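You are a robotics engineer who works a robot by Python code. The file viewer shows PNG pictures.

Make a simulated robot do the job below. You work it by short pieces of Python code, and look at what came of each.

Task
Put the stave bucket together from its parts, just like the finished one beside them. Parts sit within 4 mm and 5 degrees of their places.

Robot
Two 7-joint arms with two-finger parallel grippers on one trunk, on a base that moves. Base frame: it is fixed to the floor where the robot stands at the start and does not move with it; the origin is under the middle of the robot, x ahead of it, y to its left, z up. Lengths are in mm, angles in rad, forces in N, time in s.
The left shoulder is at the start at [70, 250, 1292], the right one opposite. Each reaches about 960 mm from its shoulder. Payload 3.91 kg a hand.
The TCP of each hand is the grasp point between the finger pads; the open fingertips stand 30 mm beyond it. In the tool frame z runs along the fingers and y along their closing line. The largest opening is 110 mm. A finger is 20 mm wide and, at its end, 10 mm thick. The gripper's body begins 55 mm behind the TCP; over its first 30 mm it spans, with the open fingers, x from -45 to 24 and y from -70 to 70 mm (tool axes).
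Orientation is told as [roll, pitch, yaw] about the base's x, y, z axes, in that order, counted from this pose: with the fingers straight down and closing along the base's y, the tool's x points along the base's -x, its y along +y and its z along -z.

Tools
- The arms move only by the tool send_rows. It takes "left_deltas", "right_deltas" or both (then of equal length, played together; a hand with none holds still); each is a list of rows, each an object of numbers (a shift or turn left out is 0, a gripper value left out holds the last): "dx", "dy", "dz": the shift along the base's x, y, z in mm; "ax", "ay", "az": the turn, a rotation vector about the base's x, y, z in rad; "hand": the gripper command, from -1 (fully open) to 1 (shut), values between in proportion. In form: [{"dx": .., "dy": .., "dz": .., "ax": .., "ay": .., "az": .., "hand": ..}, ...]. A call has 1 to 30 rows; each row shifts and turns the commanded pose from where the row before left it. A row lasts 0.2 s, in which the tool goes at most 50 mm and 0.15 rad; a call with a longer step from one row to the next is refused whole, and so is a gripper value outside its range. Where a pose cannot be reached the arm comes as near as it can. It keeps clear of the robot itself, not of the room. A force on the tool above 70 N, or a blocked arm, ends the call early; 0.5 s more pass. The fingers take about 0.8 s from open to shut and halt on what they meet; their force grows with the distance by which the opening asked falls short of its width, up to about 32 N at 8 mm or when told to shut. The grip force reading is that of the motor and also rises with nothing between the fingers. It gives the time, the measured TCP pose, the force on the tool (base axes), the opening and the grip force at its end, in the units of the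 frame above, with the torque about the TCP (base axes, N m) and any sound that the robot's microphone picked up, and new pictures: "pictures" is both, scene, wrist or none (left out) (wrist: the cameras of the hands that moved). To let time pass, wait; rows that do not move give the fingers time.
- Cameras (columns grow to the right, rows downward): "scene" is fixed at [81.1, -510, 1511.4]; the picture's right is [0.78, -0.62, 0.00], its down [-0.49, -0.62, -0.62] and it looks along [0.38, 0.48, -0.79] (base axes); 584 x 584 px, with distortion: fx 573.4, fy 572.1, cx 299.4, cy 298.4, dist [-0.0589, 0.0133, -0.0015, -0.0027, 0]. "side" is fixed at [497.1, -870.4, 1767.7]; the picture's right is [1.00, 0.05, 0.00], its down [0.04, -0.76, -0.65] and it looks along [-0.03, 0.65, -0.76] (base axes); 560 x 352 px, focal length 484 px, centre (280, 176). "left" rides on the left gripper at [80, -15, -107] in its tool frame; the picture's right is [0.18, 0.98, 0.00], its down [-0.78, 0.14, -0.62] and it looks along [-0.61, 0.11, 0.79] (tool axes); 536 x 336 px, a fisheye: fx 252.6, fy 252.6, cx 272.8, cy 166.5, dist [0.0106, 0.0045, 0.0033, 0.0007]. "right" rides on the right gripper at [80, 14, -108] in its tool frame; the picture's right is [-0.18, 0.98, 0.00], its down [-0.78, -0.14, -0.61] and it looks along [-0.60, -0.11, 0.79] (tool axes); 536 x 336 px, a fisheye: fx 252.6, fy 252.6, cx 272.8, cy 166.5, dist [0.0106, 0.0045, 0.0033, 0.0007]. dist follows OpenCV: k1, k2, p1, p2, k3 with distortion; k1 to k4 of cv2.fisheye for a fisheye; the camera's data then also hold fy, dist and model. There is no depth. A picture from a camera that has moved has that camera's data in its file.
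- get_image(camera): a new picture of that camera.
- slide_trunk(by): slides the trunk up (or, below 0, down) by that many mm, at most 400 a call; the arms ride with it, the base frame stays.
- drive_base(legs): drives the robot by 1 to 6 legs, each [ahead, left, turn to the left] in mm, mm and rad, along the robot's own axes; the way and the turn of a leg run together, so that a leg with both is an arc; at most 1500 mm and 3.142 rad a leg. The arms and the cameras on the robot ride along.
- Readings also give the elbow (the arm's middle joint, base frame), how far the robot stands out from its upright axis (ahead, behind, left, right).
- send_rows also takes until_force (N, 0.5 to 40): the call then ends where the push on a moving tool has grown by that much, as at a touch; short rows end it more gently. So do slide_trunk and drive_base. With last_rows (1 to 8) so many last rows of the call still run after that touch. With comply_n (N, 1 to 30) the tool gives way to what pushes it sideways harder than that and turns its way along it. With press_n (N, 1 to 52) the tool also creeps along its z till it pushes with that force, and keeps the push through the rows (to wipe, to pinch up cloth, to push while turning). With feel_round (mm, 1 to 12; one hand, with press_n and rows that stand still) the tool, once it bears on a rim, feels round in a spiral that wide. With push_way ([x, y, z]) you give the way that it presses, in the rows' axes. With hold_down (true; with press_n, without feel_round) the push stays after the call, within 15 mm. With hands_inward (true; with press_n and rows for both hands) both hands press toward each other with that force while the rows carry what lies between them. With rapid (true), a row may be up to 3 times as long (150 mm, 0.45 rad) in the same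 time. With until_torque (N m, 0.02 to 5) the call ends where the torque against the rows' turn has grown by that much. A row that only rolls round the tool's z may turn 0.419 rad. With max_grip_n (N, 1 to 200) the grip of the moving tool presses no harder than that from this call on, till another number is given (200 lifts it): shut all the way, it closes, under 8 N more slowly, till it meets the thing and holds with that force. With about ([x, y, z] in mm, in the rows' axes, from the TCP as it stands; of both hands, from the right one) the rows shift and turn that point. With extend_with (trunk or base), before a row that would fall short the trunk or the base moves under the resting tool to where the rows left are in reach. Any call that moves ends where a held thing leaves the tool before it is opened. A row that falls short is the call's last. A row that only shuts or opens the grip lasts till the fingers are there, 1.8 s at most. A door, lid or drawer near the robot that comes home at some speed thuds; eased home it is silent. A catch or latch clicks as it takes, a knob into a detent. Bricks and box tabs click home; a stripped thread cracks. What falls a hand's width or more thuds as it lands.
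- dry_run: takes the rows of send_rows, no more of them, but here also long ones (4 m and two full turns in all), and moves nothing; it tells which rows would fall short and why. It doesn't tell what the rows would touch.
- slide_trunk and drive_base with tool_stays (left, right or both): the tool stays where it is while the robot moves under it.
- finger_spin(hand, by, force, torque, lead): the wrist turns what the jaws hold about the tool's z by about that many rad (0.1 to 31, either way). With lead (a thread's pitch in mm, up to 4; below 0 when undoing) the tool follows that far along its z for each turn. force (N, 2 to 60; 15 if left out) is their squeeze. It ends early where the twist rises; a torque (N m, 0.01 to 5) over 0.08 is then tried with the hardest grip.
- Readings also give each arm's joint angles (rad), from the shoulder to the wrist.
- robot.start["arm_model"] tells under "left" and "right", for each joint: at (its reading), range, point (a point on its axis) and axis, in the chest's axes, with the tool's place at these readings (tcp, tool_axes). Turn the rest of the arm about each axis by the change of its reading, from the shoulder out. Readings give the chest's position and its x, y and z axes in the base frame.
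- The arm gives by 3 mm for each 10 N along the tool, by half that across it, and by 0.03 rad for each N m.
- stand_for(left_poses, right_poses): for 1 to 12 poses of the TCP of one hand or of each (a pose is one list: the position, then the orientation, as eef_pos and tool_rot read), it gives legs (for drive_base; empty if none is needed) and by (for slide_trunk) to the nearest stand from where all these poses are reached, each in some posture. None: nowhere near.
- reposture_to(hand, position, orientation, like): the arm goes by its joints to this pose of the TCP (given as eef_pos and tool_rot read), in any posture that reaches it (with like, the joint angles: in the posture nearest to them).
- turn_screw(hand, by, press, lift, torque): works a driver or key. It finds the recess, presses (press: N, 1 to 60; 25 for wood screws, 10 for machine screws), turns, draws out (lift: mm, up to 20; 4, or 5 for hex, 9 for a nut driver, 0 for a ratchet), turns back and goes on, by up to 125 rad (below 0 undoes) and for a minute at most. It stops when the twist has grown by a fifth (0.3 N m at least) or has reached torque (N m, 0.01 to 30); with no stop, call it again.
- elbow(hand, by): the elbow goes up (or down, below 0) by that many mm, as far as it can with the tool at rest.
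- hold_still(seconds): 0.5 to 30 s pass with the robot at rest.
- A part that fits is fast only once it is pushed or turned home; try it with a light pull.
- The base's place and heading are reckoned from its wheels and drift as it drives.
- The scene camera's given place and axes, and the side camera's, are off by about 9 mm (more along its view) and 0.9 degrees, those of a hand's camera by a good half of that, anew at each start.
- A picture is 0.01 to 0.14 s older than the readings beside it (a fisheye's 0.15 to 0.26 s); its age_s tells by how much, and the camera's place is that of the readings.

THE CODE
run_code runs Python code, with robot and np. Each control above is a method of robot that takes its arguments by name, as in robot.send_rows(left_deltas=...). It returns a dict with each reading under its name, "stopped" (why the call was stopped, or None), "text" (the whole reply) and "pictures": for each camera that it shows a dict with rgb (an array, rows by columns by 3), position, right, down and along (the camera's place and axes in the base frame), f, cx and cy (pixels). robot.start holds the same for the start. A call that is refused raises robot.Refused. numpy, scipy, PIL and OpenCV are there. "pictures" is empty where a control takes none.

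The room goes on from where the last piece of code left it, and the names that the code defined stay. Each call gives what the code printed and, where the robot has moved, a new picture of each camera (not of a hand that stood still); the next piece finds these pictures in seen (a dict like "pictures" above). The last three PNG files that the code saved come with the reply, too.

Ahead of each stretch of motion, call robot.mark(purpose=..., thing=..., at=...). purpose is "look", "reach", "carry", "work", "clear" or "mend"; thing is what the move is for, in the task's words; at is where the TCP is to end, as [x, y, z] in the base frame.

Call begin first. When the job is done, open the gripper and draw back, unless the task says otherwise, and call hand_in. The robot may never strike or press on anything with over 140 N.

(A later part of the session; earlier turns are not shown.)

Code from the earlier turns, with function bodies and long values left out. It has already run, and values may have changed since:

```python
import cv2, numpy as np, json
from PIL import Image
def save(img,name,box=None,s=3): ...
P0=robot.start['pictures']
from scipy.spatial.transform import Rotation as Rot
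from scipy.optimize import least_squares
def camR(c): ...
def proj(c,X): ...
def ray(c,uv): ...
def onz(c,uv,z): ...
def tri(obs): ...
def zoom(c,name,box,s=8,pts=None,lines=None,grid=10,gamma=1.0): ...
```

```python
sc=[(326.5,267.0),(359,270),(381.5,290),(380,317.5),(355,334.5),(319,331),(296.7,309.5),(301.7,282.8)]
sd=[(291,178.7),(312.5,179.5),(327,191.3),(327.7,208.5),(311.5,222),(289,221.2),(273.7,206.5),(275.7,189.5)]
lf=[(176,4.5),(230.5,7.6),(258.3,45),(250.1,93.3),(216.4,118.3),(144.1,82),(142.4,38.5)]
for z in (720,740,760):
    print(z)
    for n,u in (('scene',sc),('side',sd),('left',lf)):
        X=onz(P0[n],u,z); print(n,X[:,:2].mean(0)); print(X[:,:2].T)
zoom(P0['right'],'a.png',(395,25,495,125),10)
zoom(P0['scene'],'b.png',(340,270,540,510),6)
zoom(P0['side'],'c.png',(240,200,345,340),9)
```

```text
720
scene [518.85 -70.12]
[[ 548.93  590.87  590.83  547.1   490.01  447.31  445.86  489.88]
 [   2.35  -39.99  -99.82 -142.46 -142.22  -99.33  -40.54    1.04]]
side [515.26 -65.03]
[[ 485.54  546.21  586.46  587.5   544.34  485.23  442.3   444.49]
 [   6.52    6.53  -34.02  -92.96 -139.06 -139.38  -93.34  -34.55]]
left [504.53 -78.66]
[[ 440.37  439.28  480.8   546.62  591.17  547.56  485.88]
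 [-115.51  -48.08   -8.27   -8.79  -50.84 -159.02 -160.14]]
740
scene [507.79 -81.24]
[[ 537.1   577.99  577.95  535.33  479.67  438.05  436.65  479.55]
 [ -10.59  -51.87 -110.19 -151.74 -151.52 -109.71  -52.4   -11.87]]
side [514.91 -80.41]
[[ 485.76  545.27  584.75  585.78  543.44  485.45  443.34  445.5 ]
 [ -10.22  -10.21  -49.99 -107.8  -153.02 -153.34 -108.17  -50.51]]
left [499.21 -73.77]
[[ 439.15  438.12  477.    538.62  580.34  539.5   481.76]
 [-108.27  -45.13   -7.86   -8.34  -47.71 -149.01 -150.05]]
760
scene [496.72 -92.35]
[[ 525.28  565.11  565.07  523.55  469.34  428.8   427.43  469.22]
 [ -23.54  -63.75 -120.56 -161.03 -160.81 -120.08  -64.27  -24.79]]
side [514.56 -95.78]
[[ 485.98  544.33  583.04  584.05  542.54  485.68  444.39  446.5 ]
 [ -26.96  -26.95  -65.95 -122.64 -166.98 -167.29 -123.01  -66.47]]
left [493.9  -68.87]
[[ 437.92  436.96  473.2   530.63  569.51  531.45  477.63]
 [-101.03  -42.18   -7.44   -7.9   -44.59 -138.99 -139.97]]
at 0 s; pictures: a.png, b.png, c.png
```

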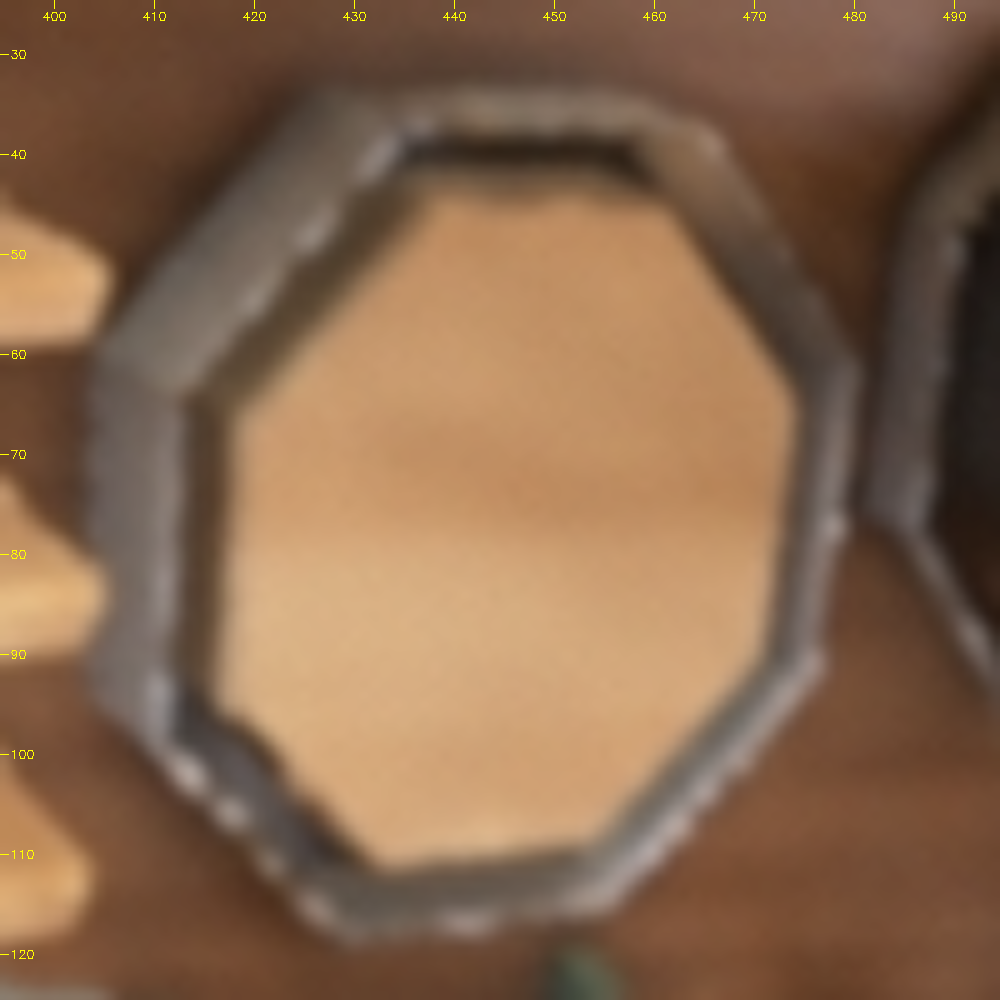

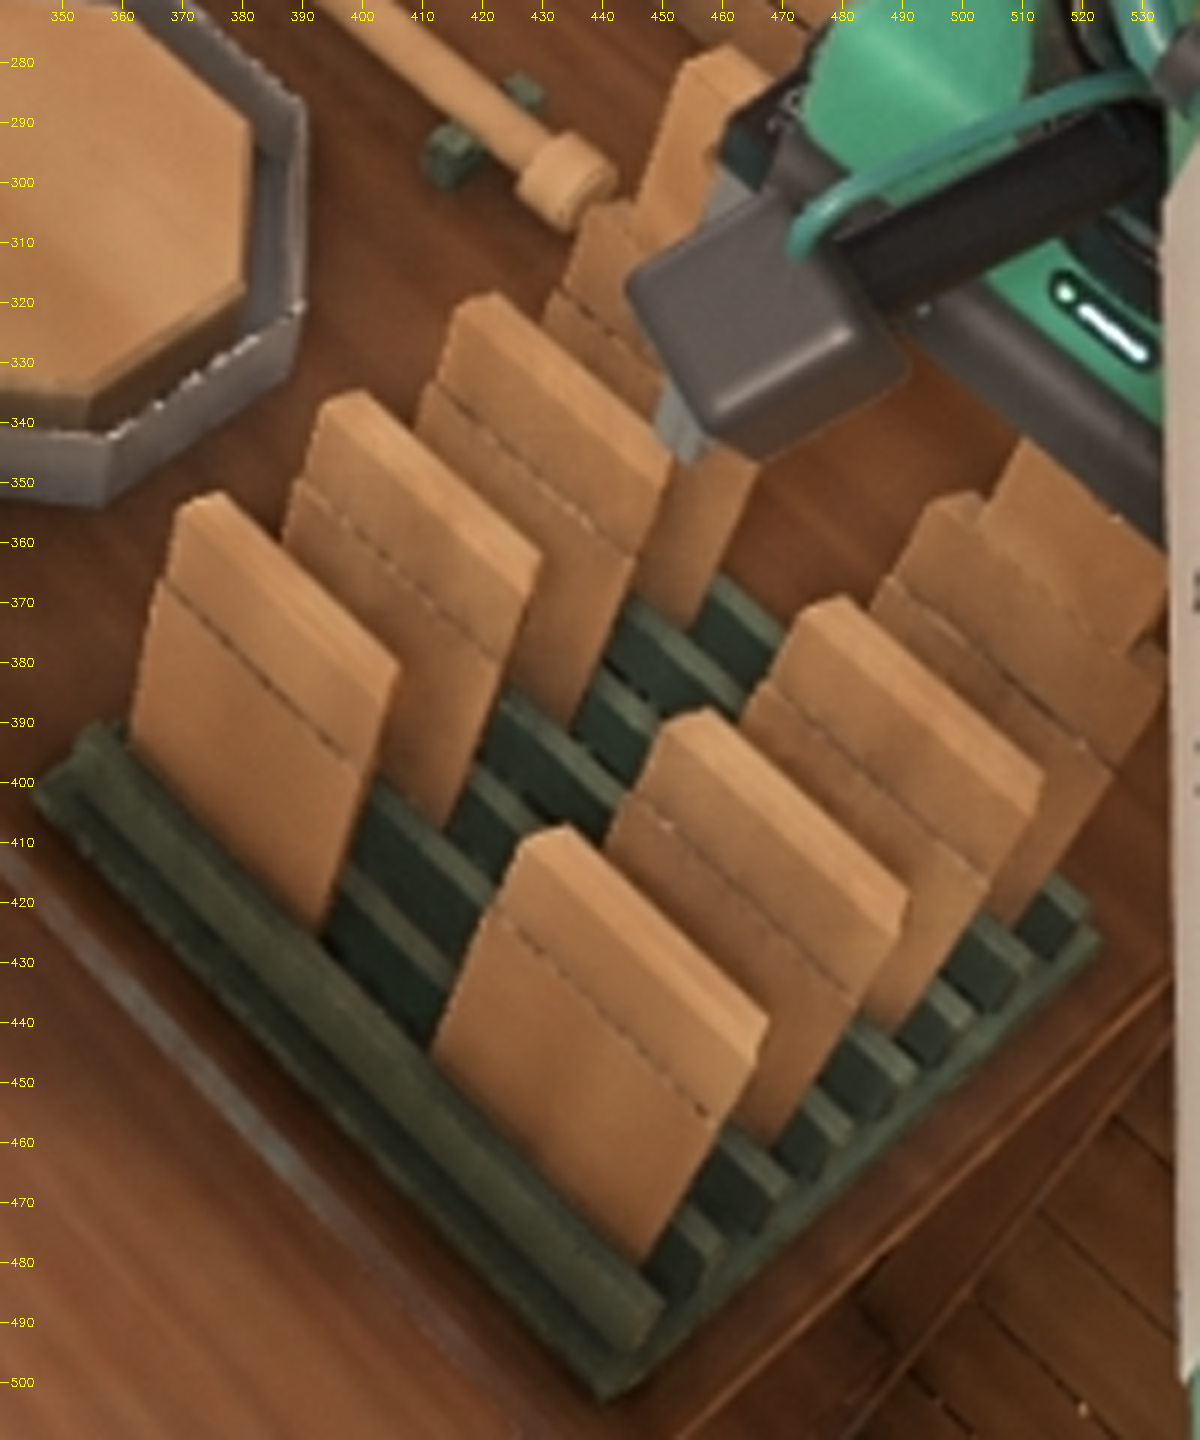

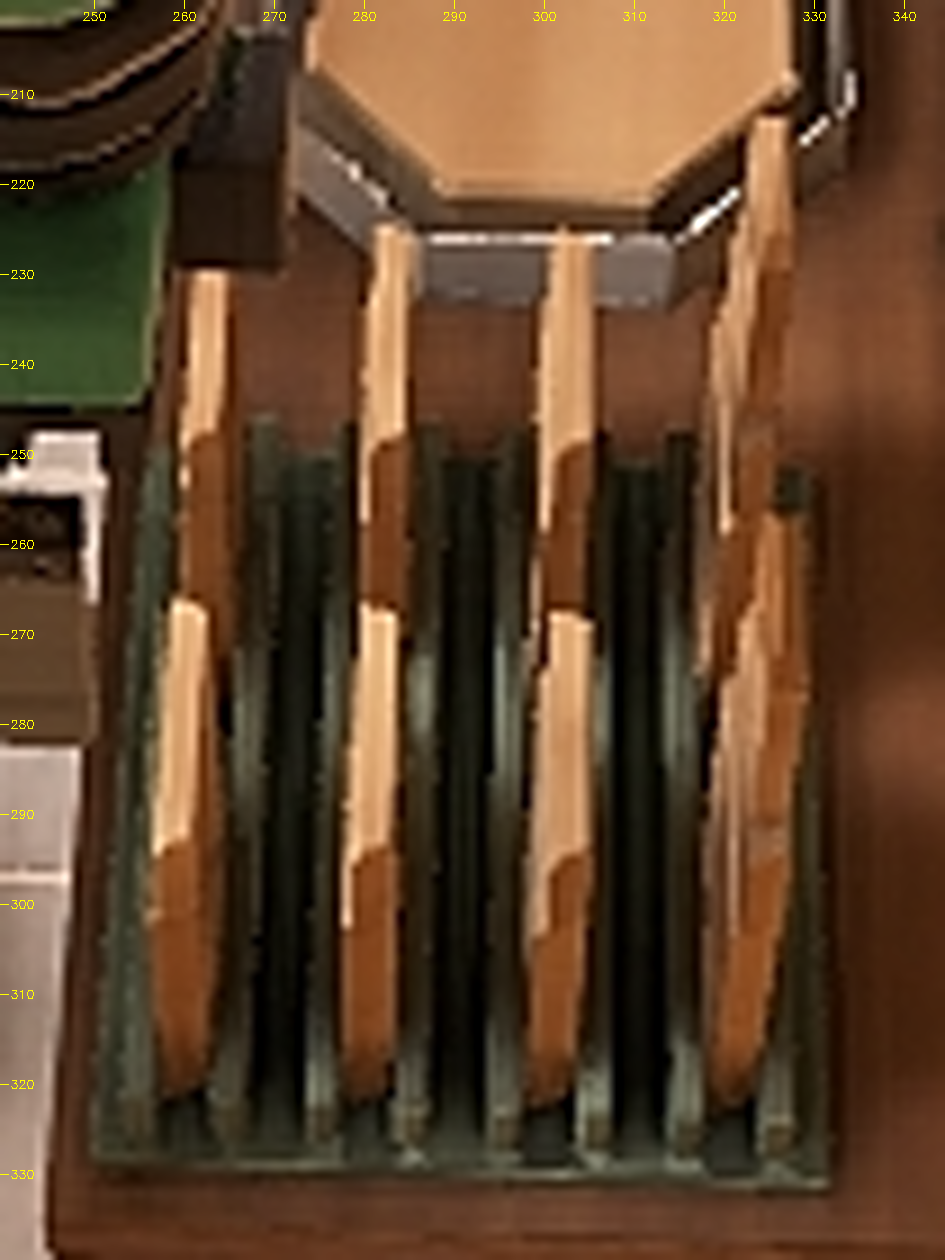

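```python
R0=np.diag([-1.,1,-1])
def Rtool(rpy): return Rot.from_euler('xyz',rpy).as_matrix()@R0
S=robot.start
def fingerlines(p,R,w):
    L=[]
    for s in (1,-1):
        y0,y1=s*w/2,s*(w/2+10)
        tip=[(-10,y0,30),(10,y0,30),(10,y1,30),(-10,y1,30),(-10,y0,30)]
        L.append(np.array(tip)@R.T+p)
        for x,y in ((-10,y0),(10,y0),(10,y1),(-10,y1)):
            L.append(np.array([(x,y,30),(x,y,0),(x,y,-30)])@R.T+p)
    return L
Rl=Rtool(S['left_tool_rot']);pl=np.array(S['left_eef_pos']);Rr=Rtool(S['right_tool_rot']);pr=np.array(S['right_eef_pos'])
FL=fingerlines(pl,Rl,110);FR=fingerlines(pr,Rr,110)
print((P0['left']['position']-pl)@Rl,camR(P0['left'])@Rl)
print((P0['right']['position']-pr)@Rr,camR(P0['right'])@Rr)
zoom(P0['scene'],'a.png',(255,140,355,240),10,lines=[proj(P0['scene'],l) for l in FL])
zoom(P0['left'],'b.png',(90,90,440,250),4,lines=[proj(P0['left'],l) for l in FL])
zoom(P0['right'],'c.png',(110,90,460,250),4,lines=[proj(P0['right'],l) for l in FR])
```

```text
[  79.92  -14.66 -107.63] [[ 0.18  0.98  0.  ]
 [-0.77  0.14 -0.62]
 [-0.61  0.11  0.79]]
[  81.5   15.2 -107.6] [[-0.18  0.98 -0.  ]
 [-0.77 -0.14 -0.62]
 [-0.61 -0.11  0.79]]
at 0 s; pictures: a.png, b.png, c.png
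```

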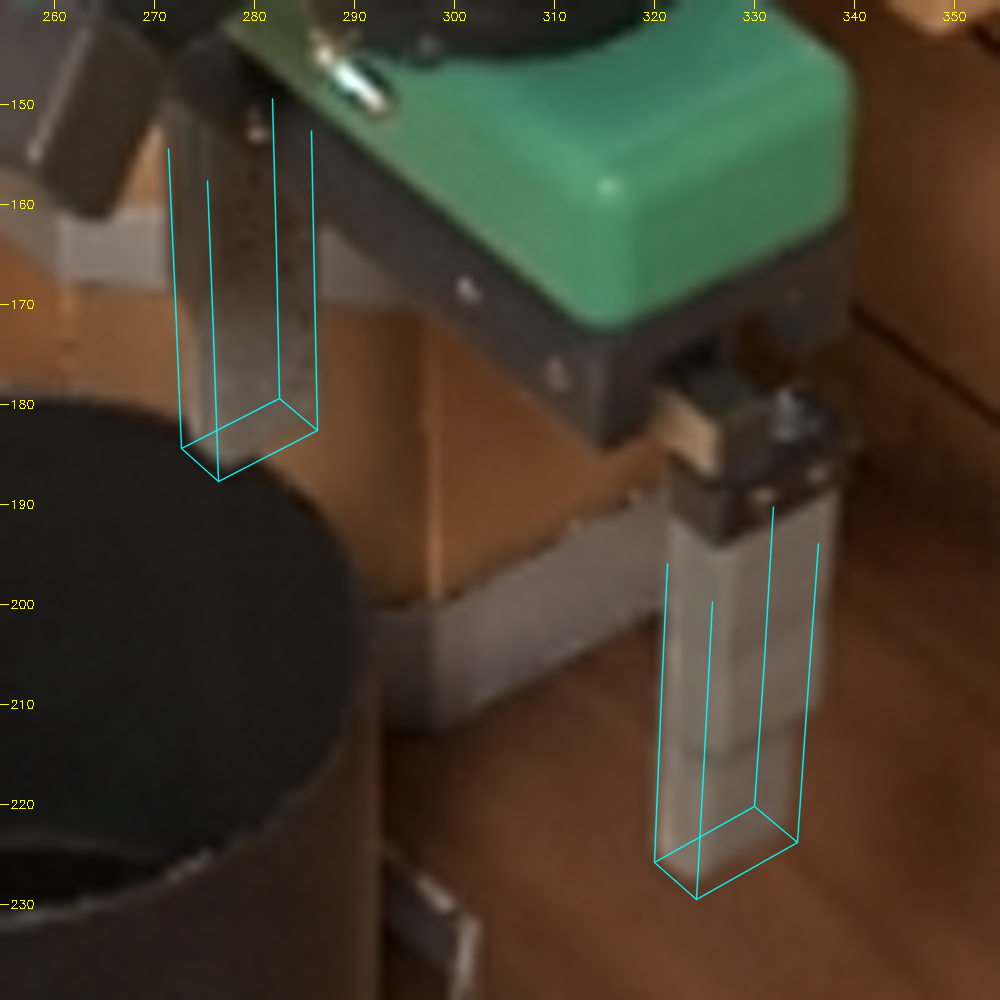

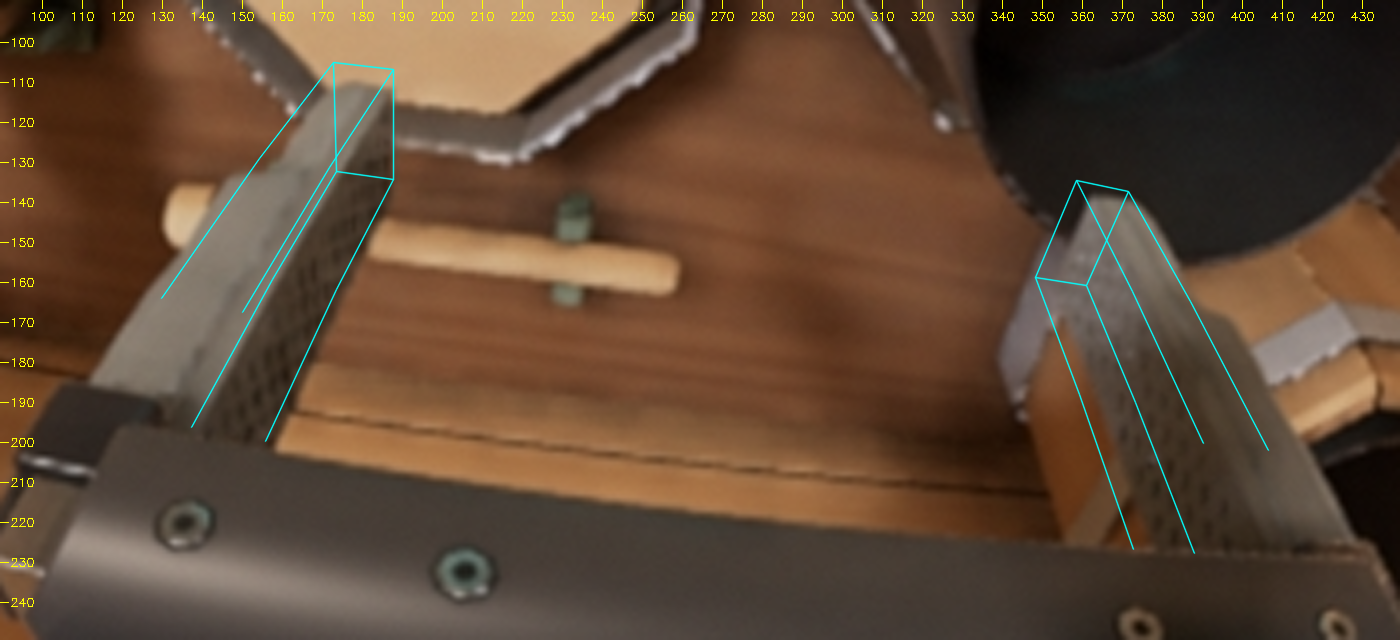

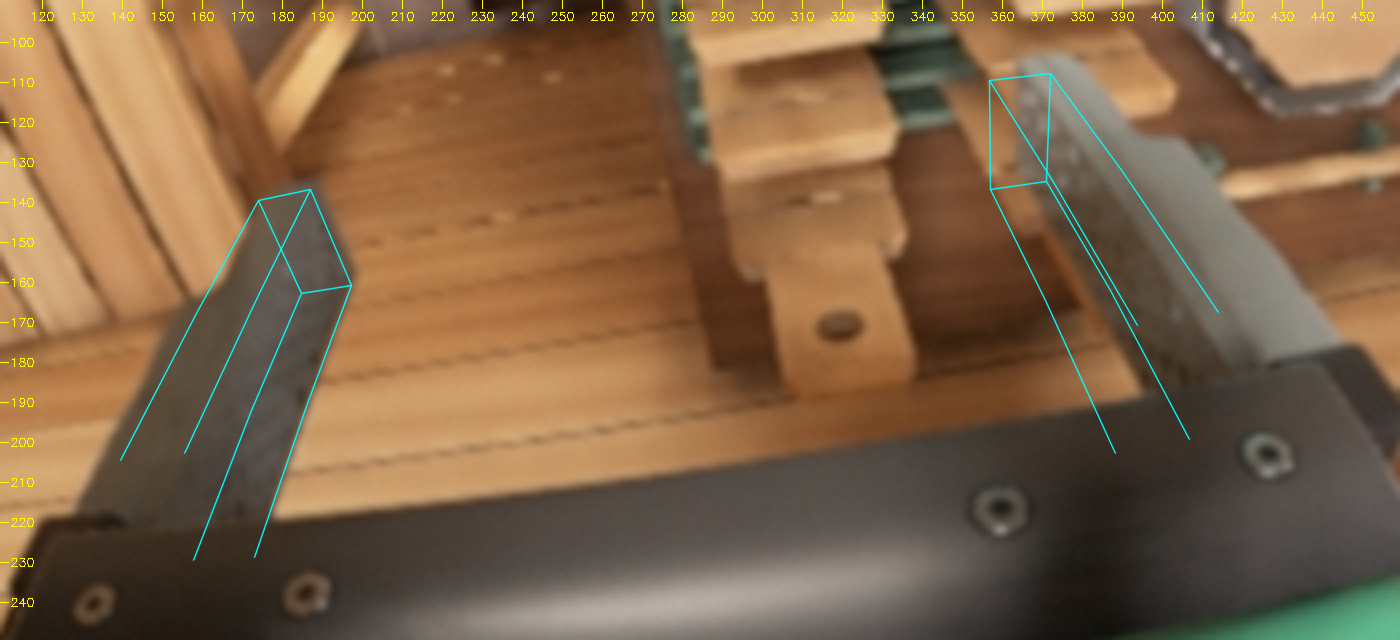

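```python
zoom(P0['right'],'a.png',(250,10,420,200),7)
zoom(P0['left'],'b.png',(0,0,140,190),7)
zoom(P0['side'],'c.png',(255,95,335,180),12)
```

```text
at 0 s; pictures: a.png, b.png, c.png
```

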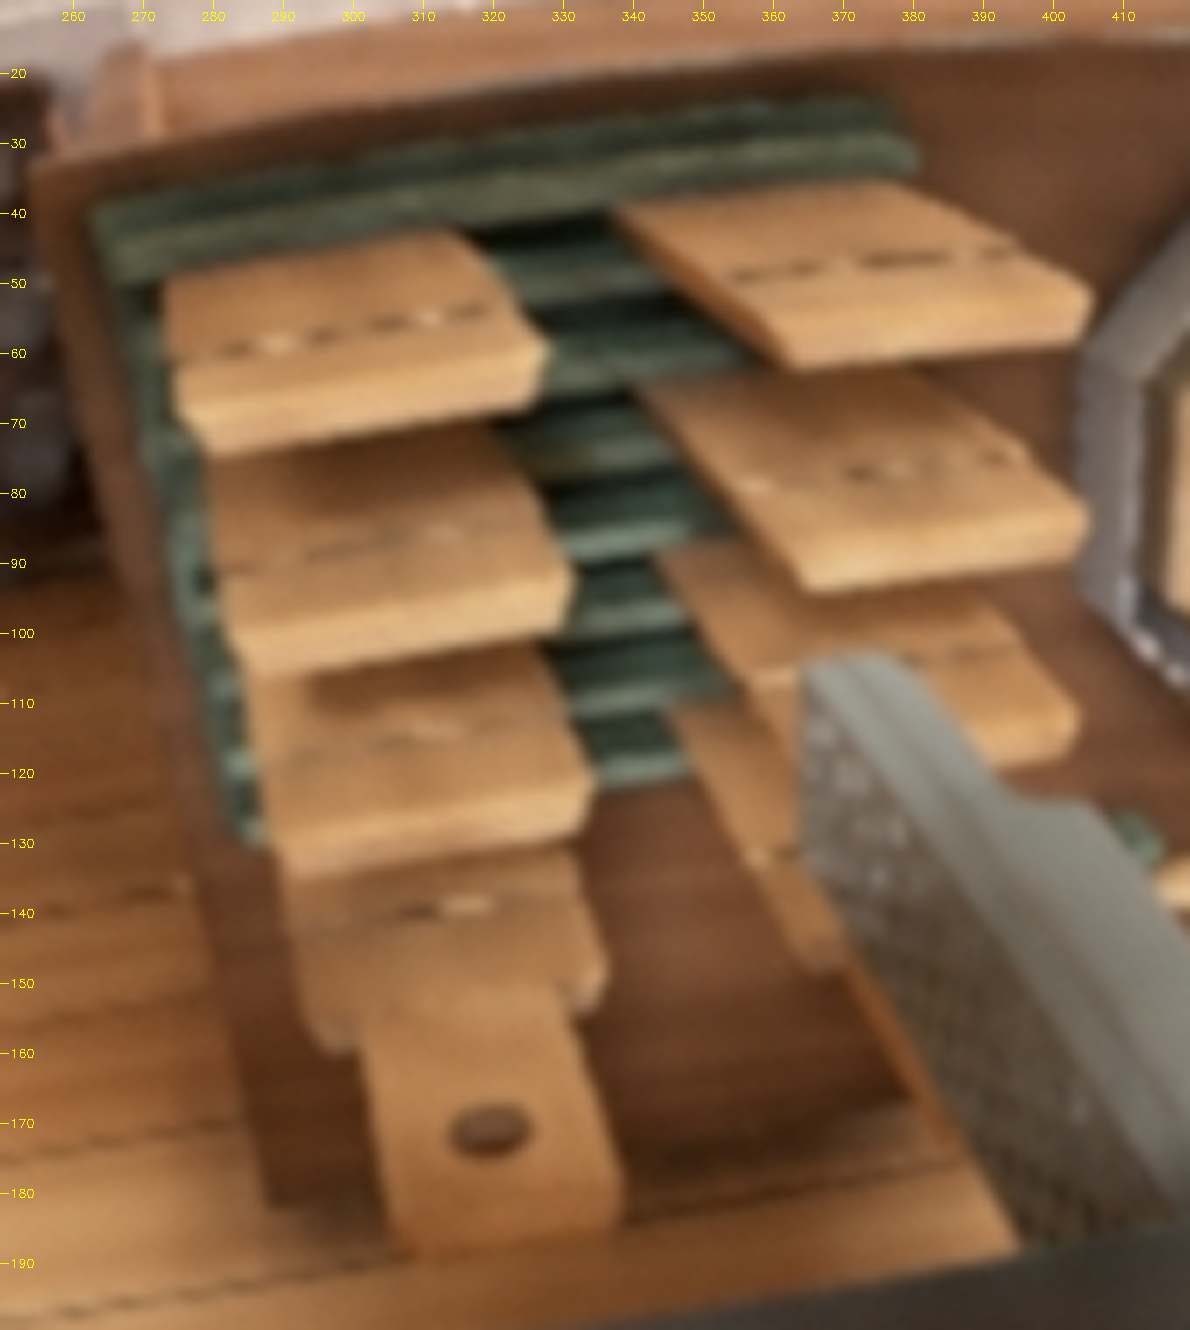

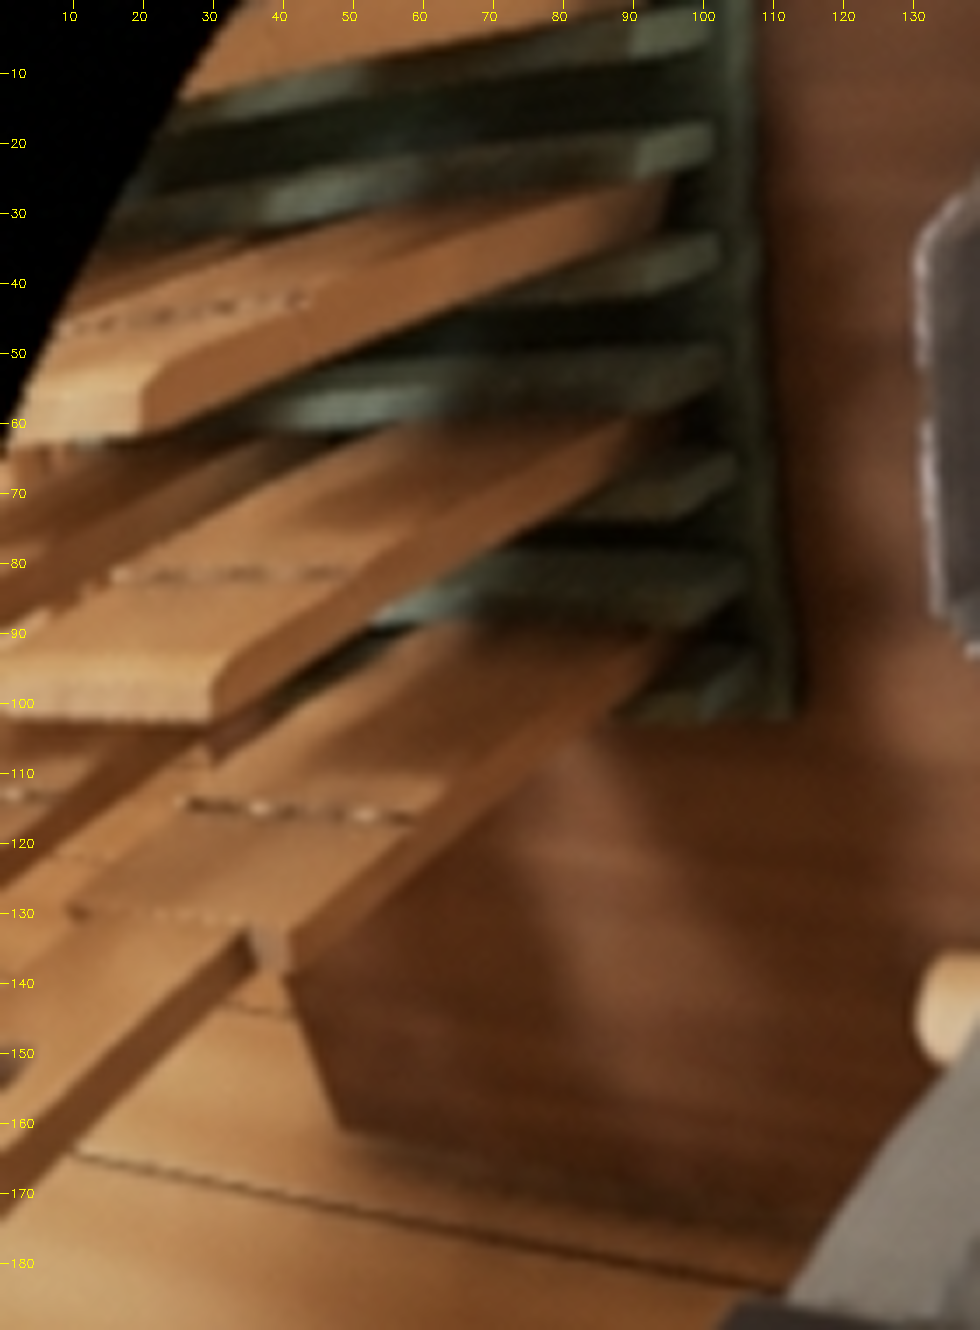

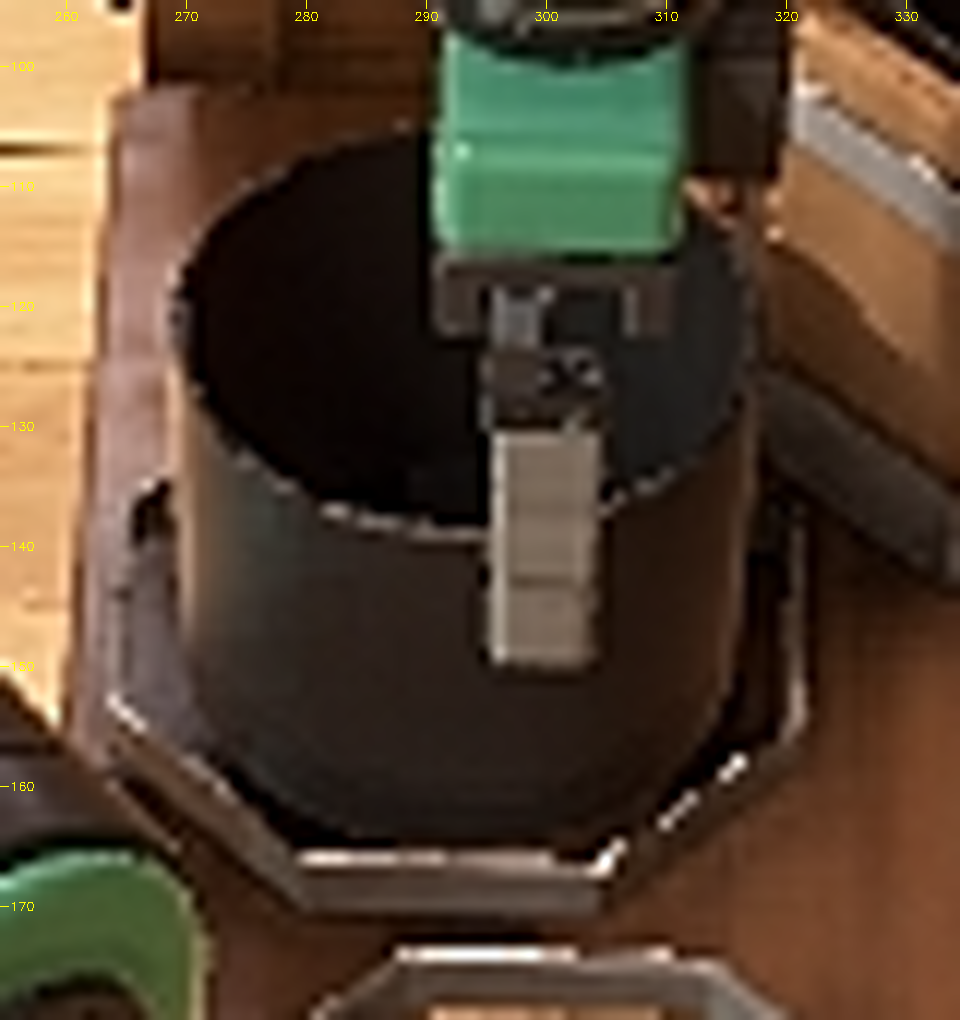

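```python
zoom(P0['scene'],'a.png',(200,110,340,295),7,gamma=0.7)
zoom(P0['left'],'b.png',(280,0,510,270),5,gamma=0.7)
zoom(P0['scene'],'c.png',(345,225,455,320),10)
```

```text
at 0 s; pictures: a.png, b.png, c.png
```

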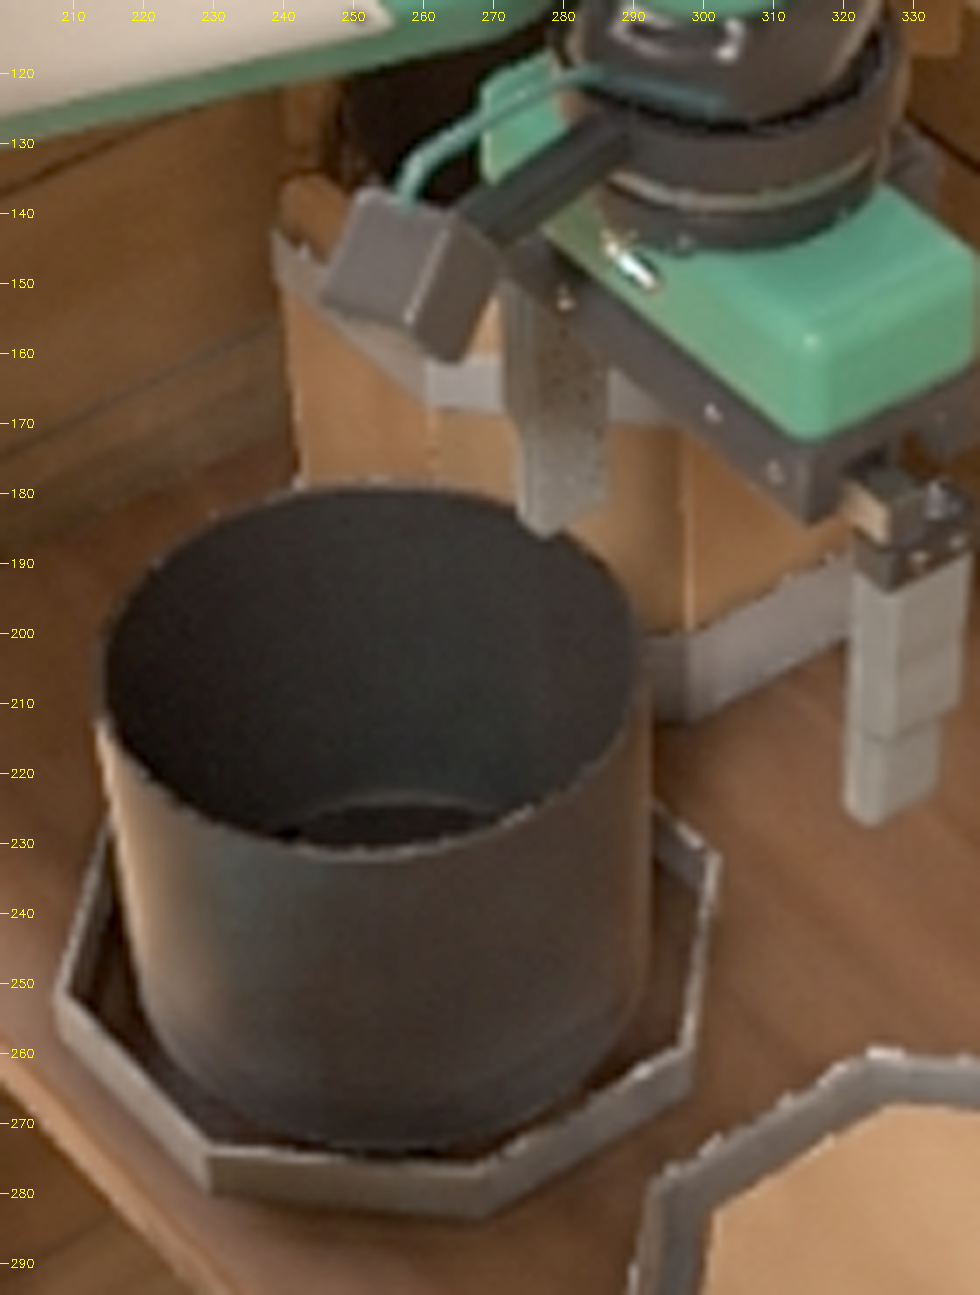

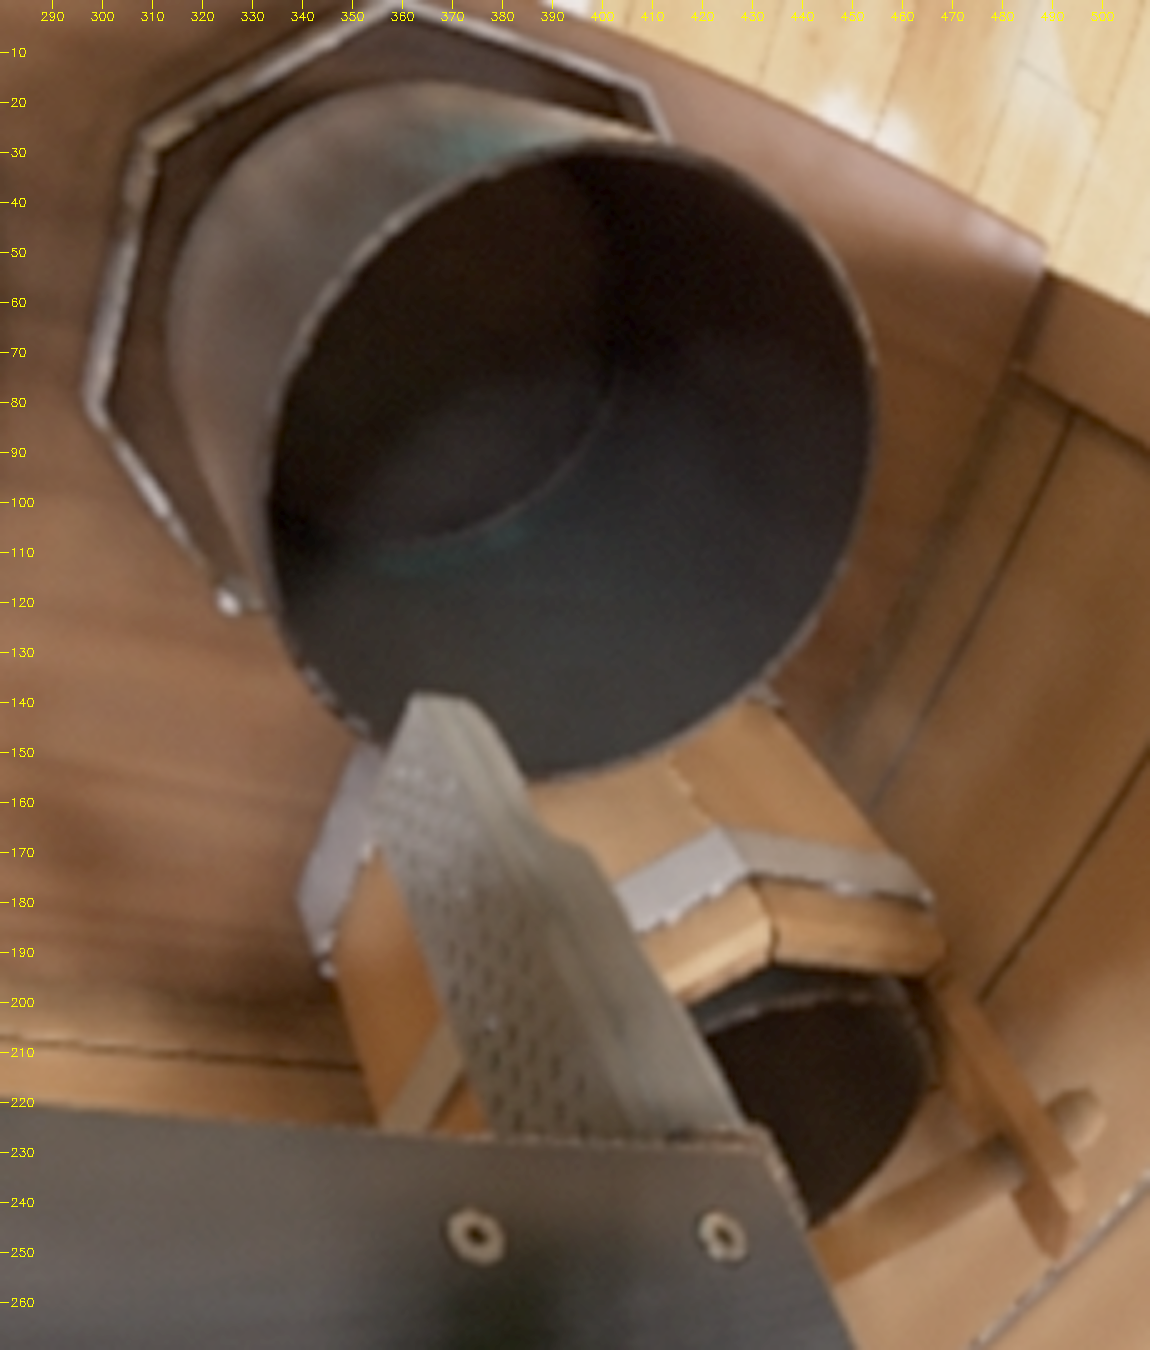

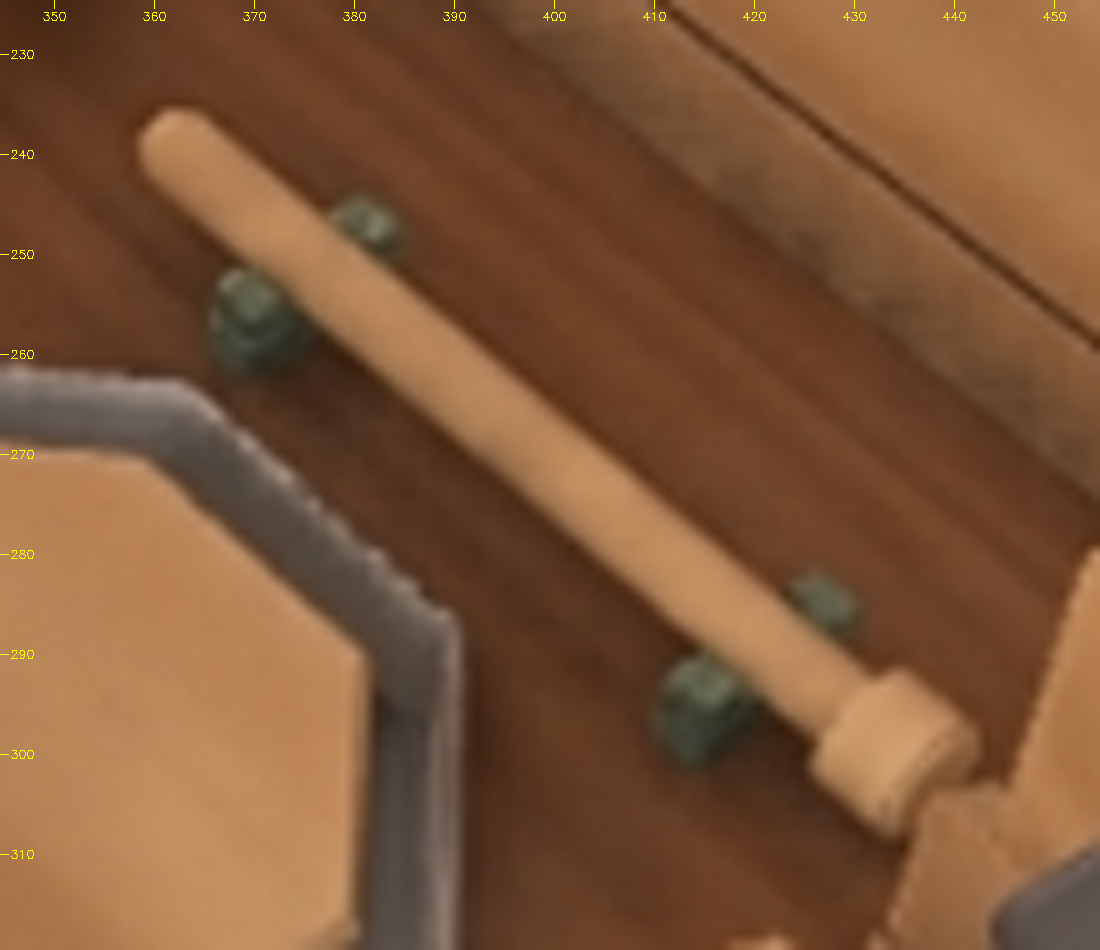

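```python
def Z(x0,y0,s): return lambda X,Y:(x0+(X+.5)/s-.5,y0+(Y+.5)/s-.5)
VIEWS={}
def addview(name,c,cam,st):
    v=dict(c);v['cam']=cam
    v['pl']=np.array(st['left_eef_pos']);v['Rl']=Rtool(st['left_tool_rot'])
    v['pr']=np.array(st['right_eef_pos']);v['Rr']=Rtool(st['right_tool_rot'])
    VIEWS[name]=v
for n in ('scene','side','left','right'): addview(n+'0',P0[n],n,S)
def corr(v,q):
    # q: shift and turn in the camera's own axes
    R=camR(v);U,_,Vt=np.linalg.svd(R);R=U@Vt
    c=dict(v);c['position']=v['position']+q[:3]@R
    R2=Rot.from_rotvec(np.array(q[3:6])/1000.).as_matrix()@R
    c['right'],c['down'],c['along']=R2
    return c
OBS=[]
def ob(view,name,uv,sig=0.6): OBS.append((view,name,np.array(uv,float),sig))
for k,u in zip([1,0,7,6,5,4,3,2],sc): ob('scene0',('pl',k),u)
for k,u in zip([2,1,0,7,6,5,4,3],sd): ob('side0',('pl',k),u)
for k,u in zip([4,3,2,1,0,6,5],lf): ob('left0',('pl',k),u,0.8)
for k,u in zip([4,3,2,1,0,7,6,5],[(438,44.3),(461,45),(474,65),(471,90),(454,109),(432.5,111.5),(416,94.5),(418,66.5)]): ob('right0',('pl',k),u,0.8)
z=Z(280,250,10)
for k,u in {1:(425,108),0:(835,133),7:(1108,368),6:(1105,718),5:(785,932),4:(345,880),3:(72,620),2:(135,285)}.items(): ob('scene0',('lh',k),z(*u))
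for k,u in {4:(335,1000),5:(778,1048),3:(72,722),6:(1085,825)}.items(): ob('scene0',('lhb',k),z(*u))
z=Z(260,165,10)
for k,u in {2:(280,93),1:(545,100),0:(738,255),7:(748,470),6:(555,618),3:(92,228)}.items(): ob('side0',('lh',k),z(*u))
ob('side0',('lhb',6),z(548,692)); ob('side0','rodtip',z(900,120),1)
z=Z(120,0,8)
for k,u in {5:(88,272),6:(106,698),0:(808,1042),1:(1152,805),2:(1222,330)}.items(): ob('left0',('lh',k),z(*u),0.8)
z=Z(395,25,10)
for k,u in {3:(720,135),2:(858,355),1:(822,675),0:(615,905),7:(335,935),6:(145,740)}.items(): ob('right0',('lh',k),z(*u),0.8)
z=Z(200,110,7)
for k,u in {3:(55,995),4:(208,1152),5:(485,1165),6:(695,1050),7:(718,858)}.items(): ob('scene0',('uh',k),z(*u))
for k,u in {4:(208,1190),5:(485,1218),6:(692,1090),3:(58,1035)}.items(): ob('scene0',('uhb',k),z(*u))
z=Z(255,95,12)
for k,u in {4:(105,705),5:(298,860),6:(608,870),7:(805,720)}.items(): ob('side0',('uh',k),z(*u))
for k,u in {5:(300,908),6:(595,915)}.items(): ob('side0',('uhb',k),z(*u))
ob('side0',('L',10,-63,30),z(492,665));ob('side0',('L',-10,-63,30),z(590,665));ob('side0','tabFL',z(110,100),1)
z=Z(280,0,5)
for k,u in {5:(140,132),6:(85,403),7:(222,612),3:(648,85)}.items(): ob('left0',('uh',k),z(*u),0.8)
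ob('left0','tabFL',z(1047,243),1)
ob('left0',('L',10,55,30),z(413,692),1);ob('left0',('L',10,-55,30),(187.8,112.4),1)
ob('left0',('Ls',1,0),z(476,1235));ob('left0',('Ls',1,1),z(723,1236))
z=Z(90,90,4);ob('left0',('Ls',-1,1),z(185,522));ob('left0',('Ls',-1,0),z(465,572));ob('left0','rodtip',z(680,275),1)
z=Z(110,90,4)
for n,u in {(-1,1):(93,604),(-1,0):(307,593),(1,0):(1000,510),(1,1):(1268,454)}.items(): ob('right0',('Rs',)+n,z(*u))
ob('right0',('R',10,-55,30),z(314,180),1)
ob('right0',('R',10,55,30),Z(250,10,7)(800,658),1)
z=Z(255,140,10)
ob('scene0',('Ls',-1,0),z(467,288));ob('scene0',('Ls',-1,1),z(556,373));ob('scene0',('Ls',1,0),z(255,130))
ob('scene0',('L',10,-55,30),z(658,850),1);ob('scene0',('L',10,55,30),z(220,470),1);ob('scene0',('L',-10,55,30),z(318,425),1)
z=Z(340,270,6)
ob('scene0',('R',10,55,30),z(688,465),1)
for n,u in {'A0+':(220,491),'A0-':(399,662),'A1+':(362,390),'A1-':(541,552),'A2+':(494,291),'B0+':(567,823),'B0-':(769,1018),'B1+':(708,706),'B1-':(909,888),'B2+':(843,594),'B2-':(1044,772)}.items(): ob('scene0',n,z(*u))
z=Z(240,200,9)
for n,u in {'A0-':(216,433),'A1+':(405,228),'A1-':(405,437),'A2+':(592,232),'B0+':(207,606),'B0-':(192,838),'B1+':(397,613),'B1-':(392,845),'B2+':(592,618),'B2-':(588,850),'tabFR':(47,1243)}.items(): ob('side0',n,z(*u))
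ob('side0',('R',-10,-63,30),z(98,742))
z=Z(250,10,7)
for n,u in {'A0+':(1082,340),'A0-':(790,368),'A1+':(1077,555),'A1-':(810,592),'A2+':(1065,756),'B0+':(533,405),'B0-':(215,456),'B1+':(560,625),'B1-':(258,675),'B2+':(578,828),'B2-':(300,878),'tabFR':(30,172),'tabBR':(268,1205)}.items(): ob('right0',n,z(*u),0.8)
z=Z(0,0,7)
for n,u in {'A1+':(142,437),'A2+':(211,724),'tabBR':(342,1128)}.items(): ob('left0',n,z(*u),0.8)
ob('scene0','rodtip',Z(345,225,10)(160,130),1);ob('right0','rodtip',Z(230,0,5)(1195,645),1)
PAR=dict(bx=510,by=-79,byaw=0,plz=740,plR=76,lhz=740,lhR=92,tz=715,ux=490,uy=120,uyaw=0,uhz=730,uhR=92,sx=24,sy0=35,sy1=58,sz=-62)
CAM={n:np.zeros(6) for n in ('scene','side','left','right')}
PTS={}
def octp(x,y,z,R,yaw,k):
    a=np.radians(yaw+22.5+45*k);return np.array([x+R*np.cos(a),y+R*np.sin(a),z])
def point(n,v,P,PT):
    if isinstance(n,str): return PT[n]
    t=n[0]
    if t=='pl': return octp(P['bx'],P['by'],P['plz'],P['plR'],P['byaw'],n[1])
    if t=='lh': return octp(P['bx'],P['by'],P['lhz'],P['lhR'],P['byaw'],n[1])
    if t=='lhb': return octp(P['bx'],P['by'],P['tz'],P['lhR'],P['byaw'],n[1])
    if t=='uh': return octp(P['ux'],P['uy'],P['uhz'],P['uhR'],P['uyaw'],n[1])
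    if t=='uhb': return octp(P['ux'],P['uy'],P['tz'],P['uhR'],P['uyaw'],n[1])
    if t=='L': return v['pl']+v['Rl']@np.array(n[1:],float)
    if t=='R': return v['pr']+v['Rr']@np.array(n[1:],float)
    q=np.array([P['sx'],n[1]*P['sy%d'%n[2]],P['sz']])
    if t=='Ls': return v['pl']+v['Rl']@q
    if t=='Rs': return v['pr']+v['Rr']@q
def BA(show=1.5):
    global PAR,CAM,PTS
    names=sorted({o[1] for o in OBS if isinstance(o[1],str)})
    for n in names:
        if n not in PTS: PTS[n]=tri([(corr(VIEWS[o[0]],CAM[VIEWS[o[0]]['cam']]),o[2]) for o in OBS if o[1]==n])[0]
    pk=list(PAR);ck=list(CAM);vk=[k for k in VIEWS if VIEWS[k]['cam'] in('left','right') and any(o[0]==k for o in OBS)]
    x0=np.r_[[PAR[k] for k in pk],np.concatenate([CAM[k] for k in ck]),np.concatenate([PTS[n] for n in names]),np.zeros(6*len(vk))]
    def un(x):
        P=dict(zip(pk,x));i=len(pk);C={k:x[i+6*j:i+6*j+6] for j,k in enumerate(ck)};i+=24
        PT={n:x[i+3*j:i+3*j+3] for j,n in enumerate(names)};i+=3*len(names)
        return P,C,PT,{k:x[i+6*j:i+6*j+6] for j,k in enumerate(vk)}
    byv={}
    for o in OBS: byv.setdefault(o[0],[]).append(o)
    def res(x,raw=False):
        P,C,PT,DV=un(x);r=[];rr=[]
        for k,os_ in byv.items():
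            v=VIEWS[k];c=corr(v,C[v['cam']]+DV.get(k,0))
            e=proj(c,[point(o[1],v,P,PT) for o in os_])-np.array([o[2] for o in os_])
            r.append((e/np.array([o[3] for o in os_])[:,None]).ravel());rr+=[(k,o[1],ee) for o,ee in zip(os_,e)]
        if raw: return rr
        for k in ck:
            s=np.array([4,4,7,9,9,9.]) if k in('scene','side') else np.array([2.5,2.5,4,5,5,5])
            r.append(C[k]/s)
        for k in vk: r.append(DV[k]/np.array([.3,.3,.3,1,1,1]))
        r.append([(P['sx']-24)/1.0])
        return np.concatenate(r)
    o=least_squares(res,x0,loss='soft_l1',f_scale=1.5)
    PAR,CAM,PT,DV=un(o.x);PTS.update(PT)
    sd_=np.sqrt(np.diag(np.linalg.pinv(o.jac.T@o.jac)))
    print({k:(round(float(PAR[k]),1),round(float(s),1)) for k,s in zip(pk,sd_)})
    for k in ck: print(k,CAM[k])
    rr=res(o.x,True);print('rms',np.sqrt(np.mean([e@e/2 for _,_,e in rr])))
    for k,n,e in rr:
        if np.abs(e).max()>show: print('  ',k,n,e)
    return DV
BA()
for n,p in PTS.items(): print(n,p)
```

```text
{'bx': (509.9, 0.8), 'by': (-80.8, 0.7), 'byaw': (0.6, 0.2), 'plz': (731.3, 1.3), 'plR': (77.8, 0.3), 'lhz': (732.6, 1.4), 'lhR': (95.8, 0.4), 'tz': (700.5, 1.6), 'ux': (481.0, 0.9), 'uy': (133.2, 1.2), 'uyaw': (0.7, 0.3), 'uhz': (717.7, 1.8), 'uhR': (94.1, 0.5), 'sx': (24.3, 0.6), 'sy0': (24.9, 0.3), 'sy1': (45.4, 0.6), 'sz': (-63.9, 0.8)}
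scene [  3.83   2.91 -14.     1.72   3.57   9.29]
side [-3.04 -1.86 -5.16  5.1   1.68  1.76]
left [-1.9  -2.96  2.2   0.53 -0.46 -7.67]
right [-3.57  2.51  3.58 -4.26 -2.07 -9.59]
rms 0.600291343988905
   scene0 ('uh', 5) [-1.04  1.58]
   left0 ('pl', 3) [-4.76 -0.17]
   left0 ('pl', 2) [-0.71  1.73]
   left0 ('lh', 2) [0.44 2.58]
   right0 ('lh', 3) [-1.71 -1.47]
   right0 ('R', 10, -55, 30) [ 1.7  -0.47]
A0+ [ 428.5  -245.91  845.48]
A0- [ 429.15 -305.84  845.87]
A1+ [ 474.21 -245.47  846.35]
A1- [ 475.63 -304.38  845.65]
A2+ [ 520.22 -244.57  846.82]
B0+ [ 429.93 -356.8   847.34]
B0- [ 431.05 -415.59  846.09]
B1+ [ 475.31 -356.04  847.61]
B1- [ 477.04 -414.51  846.38]
B2+ [ 521.71 -355.2   847.19]
B2- [ 522.52 -414.08  847.09]
rodtip [646.12  17.53 720.61]
tabBR [ 743.67 -445.31  695.73]
tabFL [373.56 397.65 646.13]
tabFR [ 392.32 -451.36  689.9 ]
at 0 s; pictures: none, as the robot has not moved
```

```python
OBS=[o for o in OBS if not (o[1]=='tabFL' or (o[0]=='left0' and o[1] in (('pl',3),('lh',2),('pl',2))))]
BA()
def C(name): v=VIEWS[name];return corr(v,CAM[v['cam']])
def cc(c,cam): return corr(c,CAM[cam])
T8=np.tan(np.pi/8)
def Rz(a): return Rot.from_euler('z',a).as_matrix()
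SM=dict(w=59,t=12,t2=10.5,t3=6.5,H=140,hl=112,hc=134,ew=40,et=8,eH=200,hole=178,hr=8)
def stave_lines(p,R,ear=False,M=None):
    # local: x outward, origin at inner face, top middle
    M=M or SM;w=lambda t:M['w']/2+t*T8;H=M['H']
    prof=[(0,-H),(M['t'],-H),(M['t'],M['hl']-H),(M['t2'],M['hl']-H),(M['t2'],M['hc']-H),(M['t3'],0),(0,0),(0,-H)]
    L=[[(t,s*w(t),z) for t,z in prof] for s in (1,-1)]+[[(t,w(t),z),(t,-w(t),z)] for t,z in prof[:-1]]
    if ear:
        e=M['ew']/2;h=M['eH']-H
        for t in (0,M['et']):
            L.append([(t,e,0),(t,e,h),(t,-e,h),(t,-e,0)])
            L.append([(t,M['hr']*np.cos(a),M['hole']-H+M['hr']*np.sin(a)) for a in np.linspace(0,6.284,20)])
    return [np.array(l,float)@R.T+p for l in L]
ST={}
for r in range(4):
    for cn,y in (('A',-275.8),('B',-386.3)):
        ST[cn+str(r)]=np.array([429+46*r+(1.5 if cn=='B' else 0),y+0.7*r,846.5])
L=sum([stave_lines(p,Rz(np.pi+0.015),n[1]=='3') for n,p in ST.items() if n[1] in '03'],[])
zoom(C('scene0'),'a.png',(340,270,540,510),6,lines=[proj(C('scene0'),l) for l in L])
zoom(C('right0'),'b.png',(250,10,420,200),7,lines=[proj(C('right0'),l) for l in L])
zoom(C('side0'),'c.png',(240,200,345,340),9,lines=[proj(C('side0'),l) for l in L])
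```

```text
{'bx': (510.0, 0.8), 'by': (-81.1, 0.7), 'byaw': (0.6, 0.2), 'plz': (731.7, 1.4), 'plR': (77.6, 0.3), 'lhz': (732.8, 1.4), 'lhR': (95.8, 0.4), 'tz': (700.8, 1.7), 'ux': (481.1, 0.9), 'uy': (132.9, 1.2), 'uyaw': (0.7, 0.3), 'uhz': (717.9, 1.8), 'uhR': (94.1, 0.5), 'sx': (24.3, 0.6), 'sy0': (24.9, 0.3), 'sy1': (45.5, 0.6), 'sz': (-64.0, 0.8)}
scene [  3.43   3.   -13.98   1.6    2.97   9.43]
side [-3.   -1.85 -5.14  5.12  1.68  1.74]
left [-1.87 -2.96  2.05  0.43  0.   -7.6 ]
right [-3.53  2.49  3.45 -3.95 -1.72 -9.82]
rms 0.5048190215732574
   scene0 ('uh', 5) [-1.07  1.57]
   right0 ('lh', 3) [-1.7  -1.47]
   right0 ('R', 10, -55, 30) [ 1.79 -0.47]
at 0 s; pictures: a.png, b.png, c.png
```

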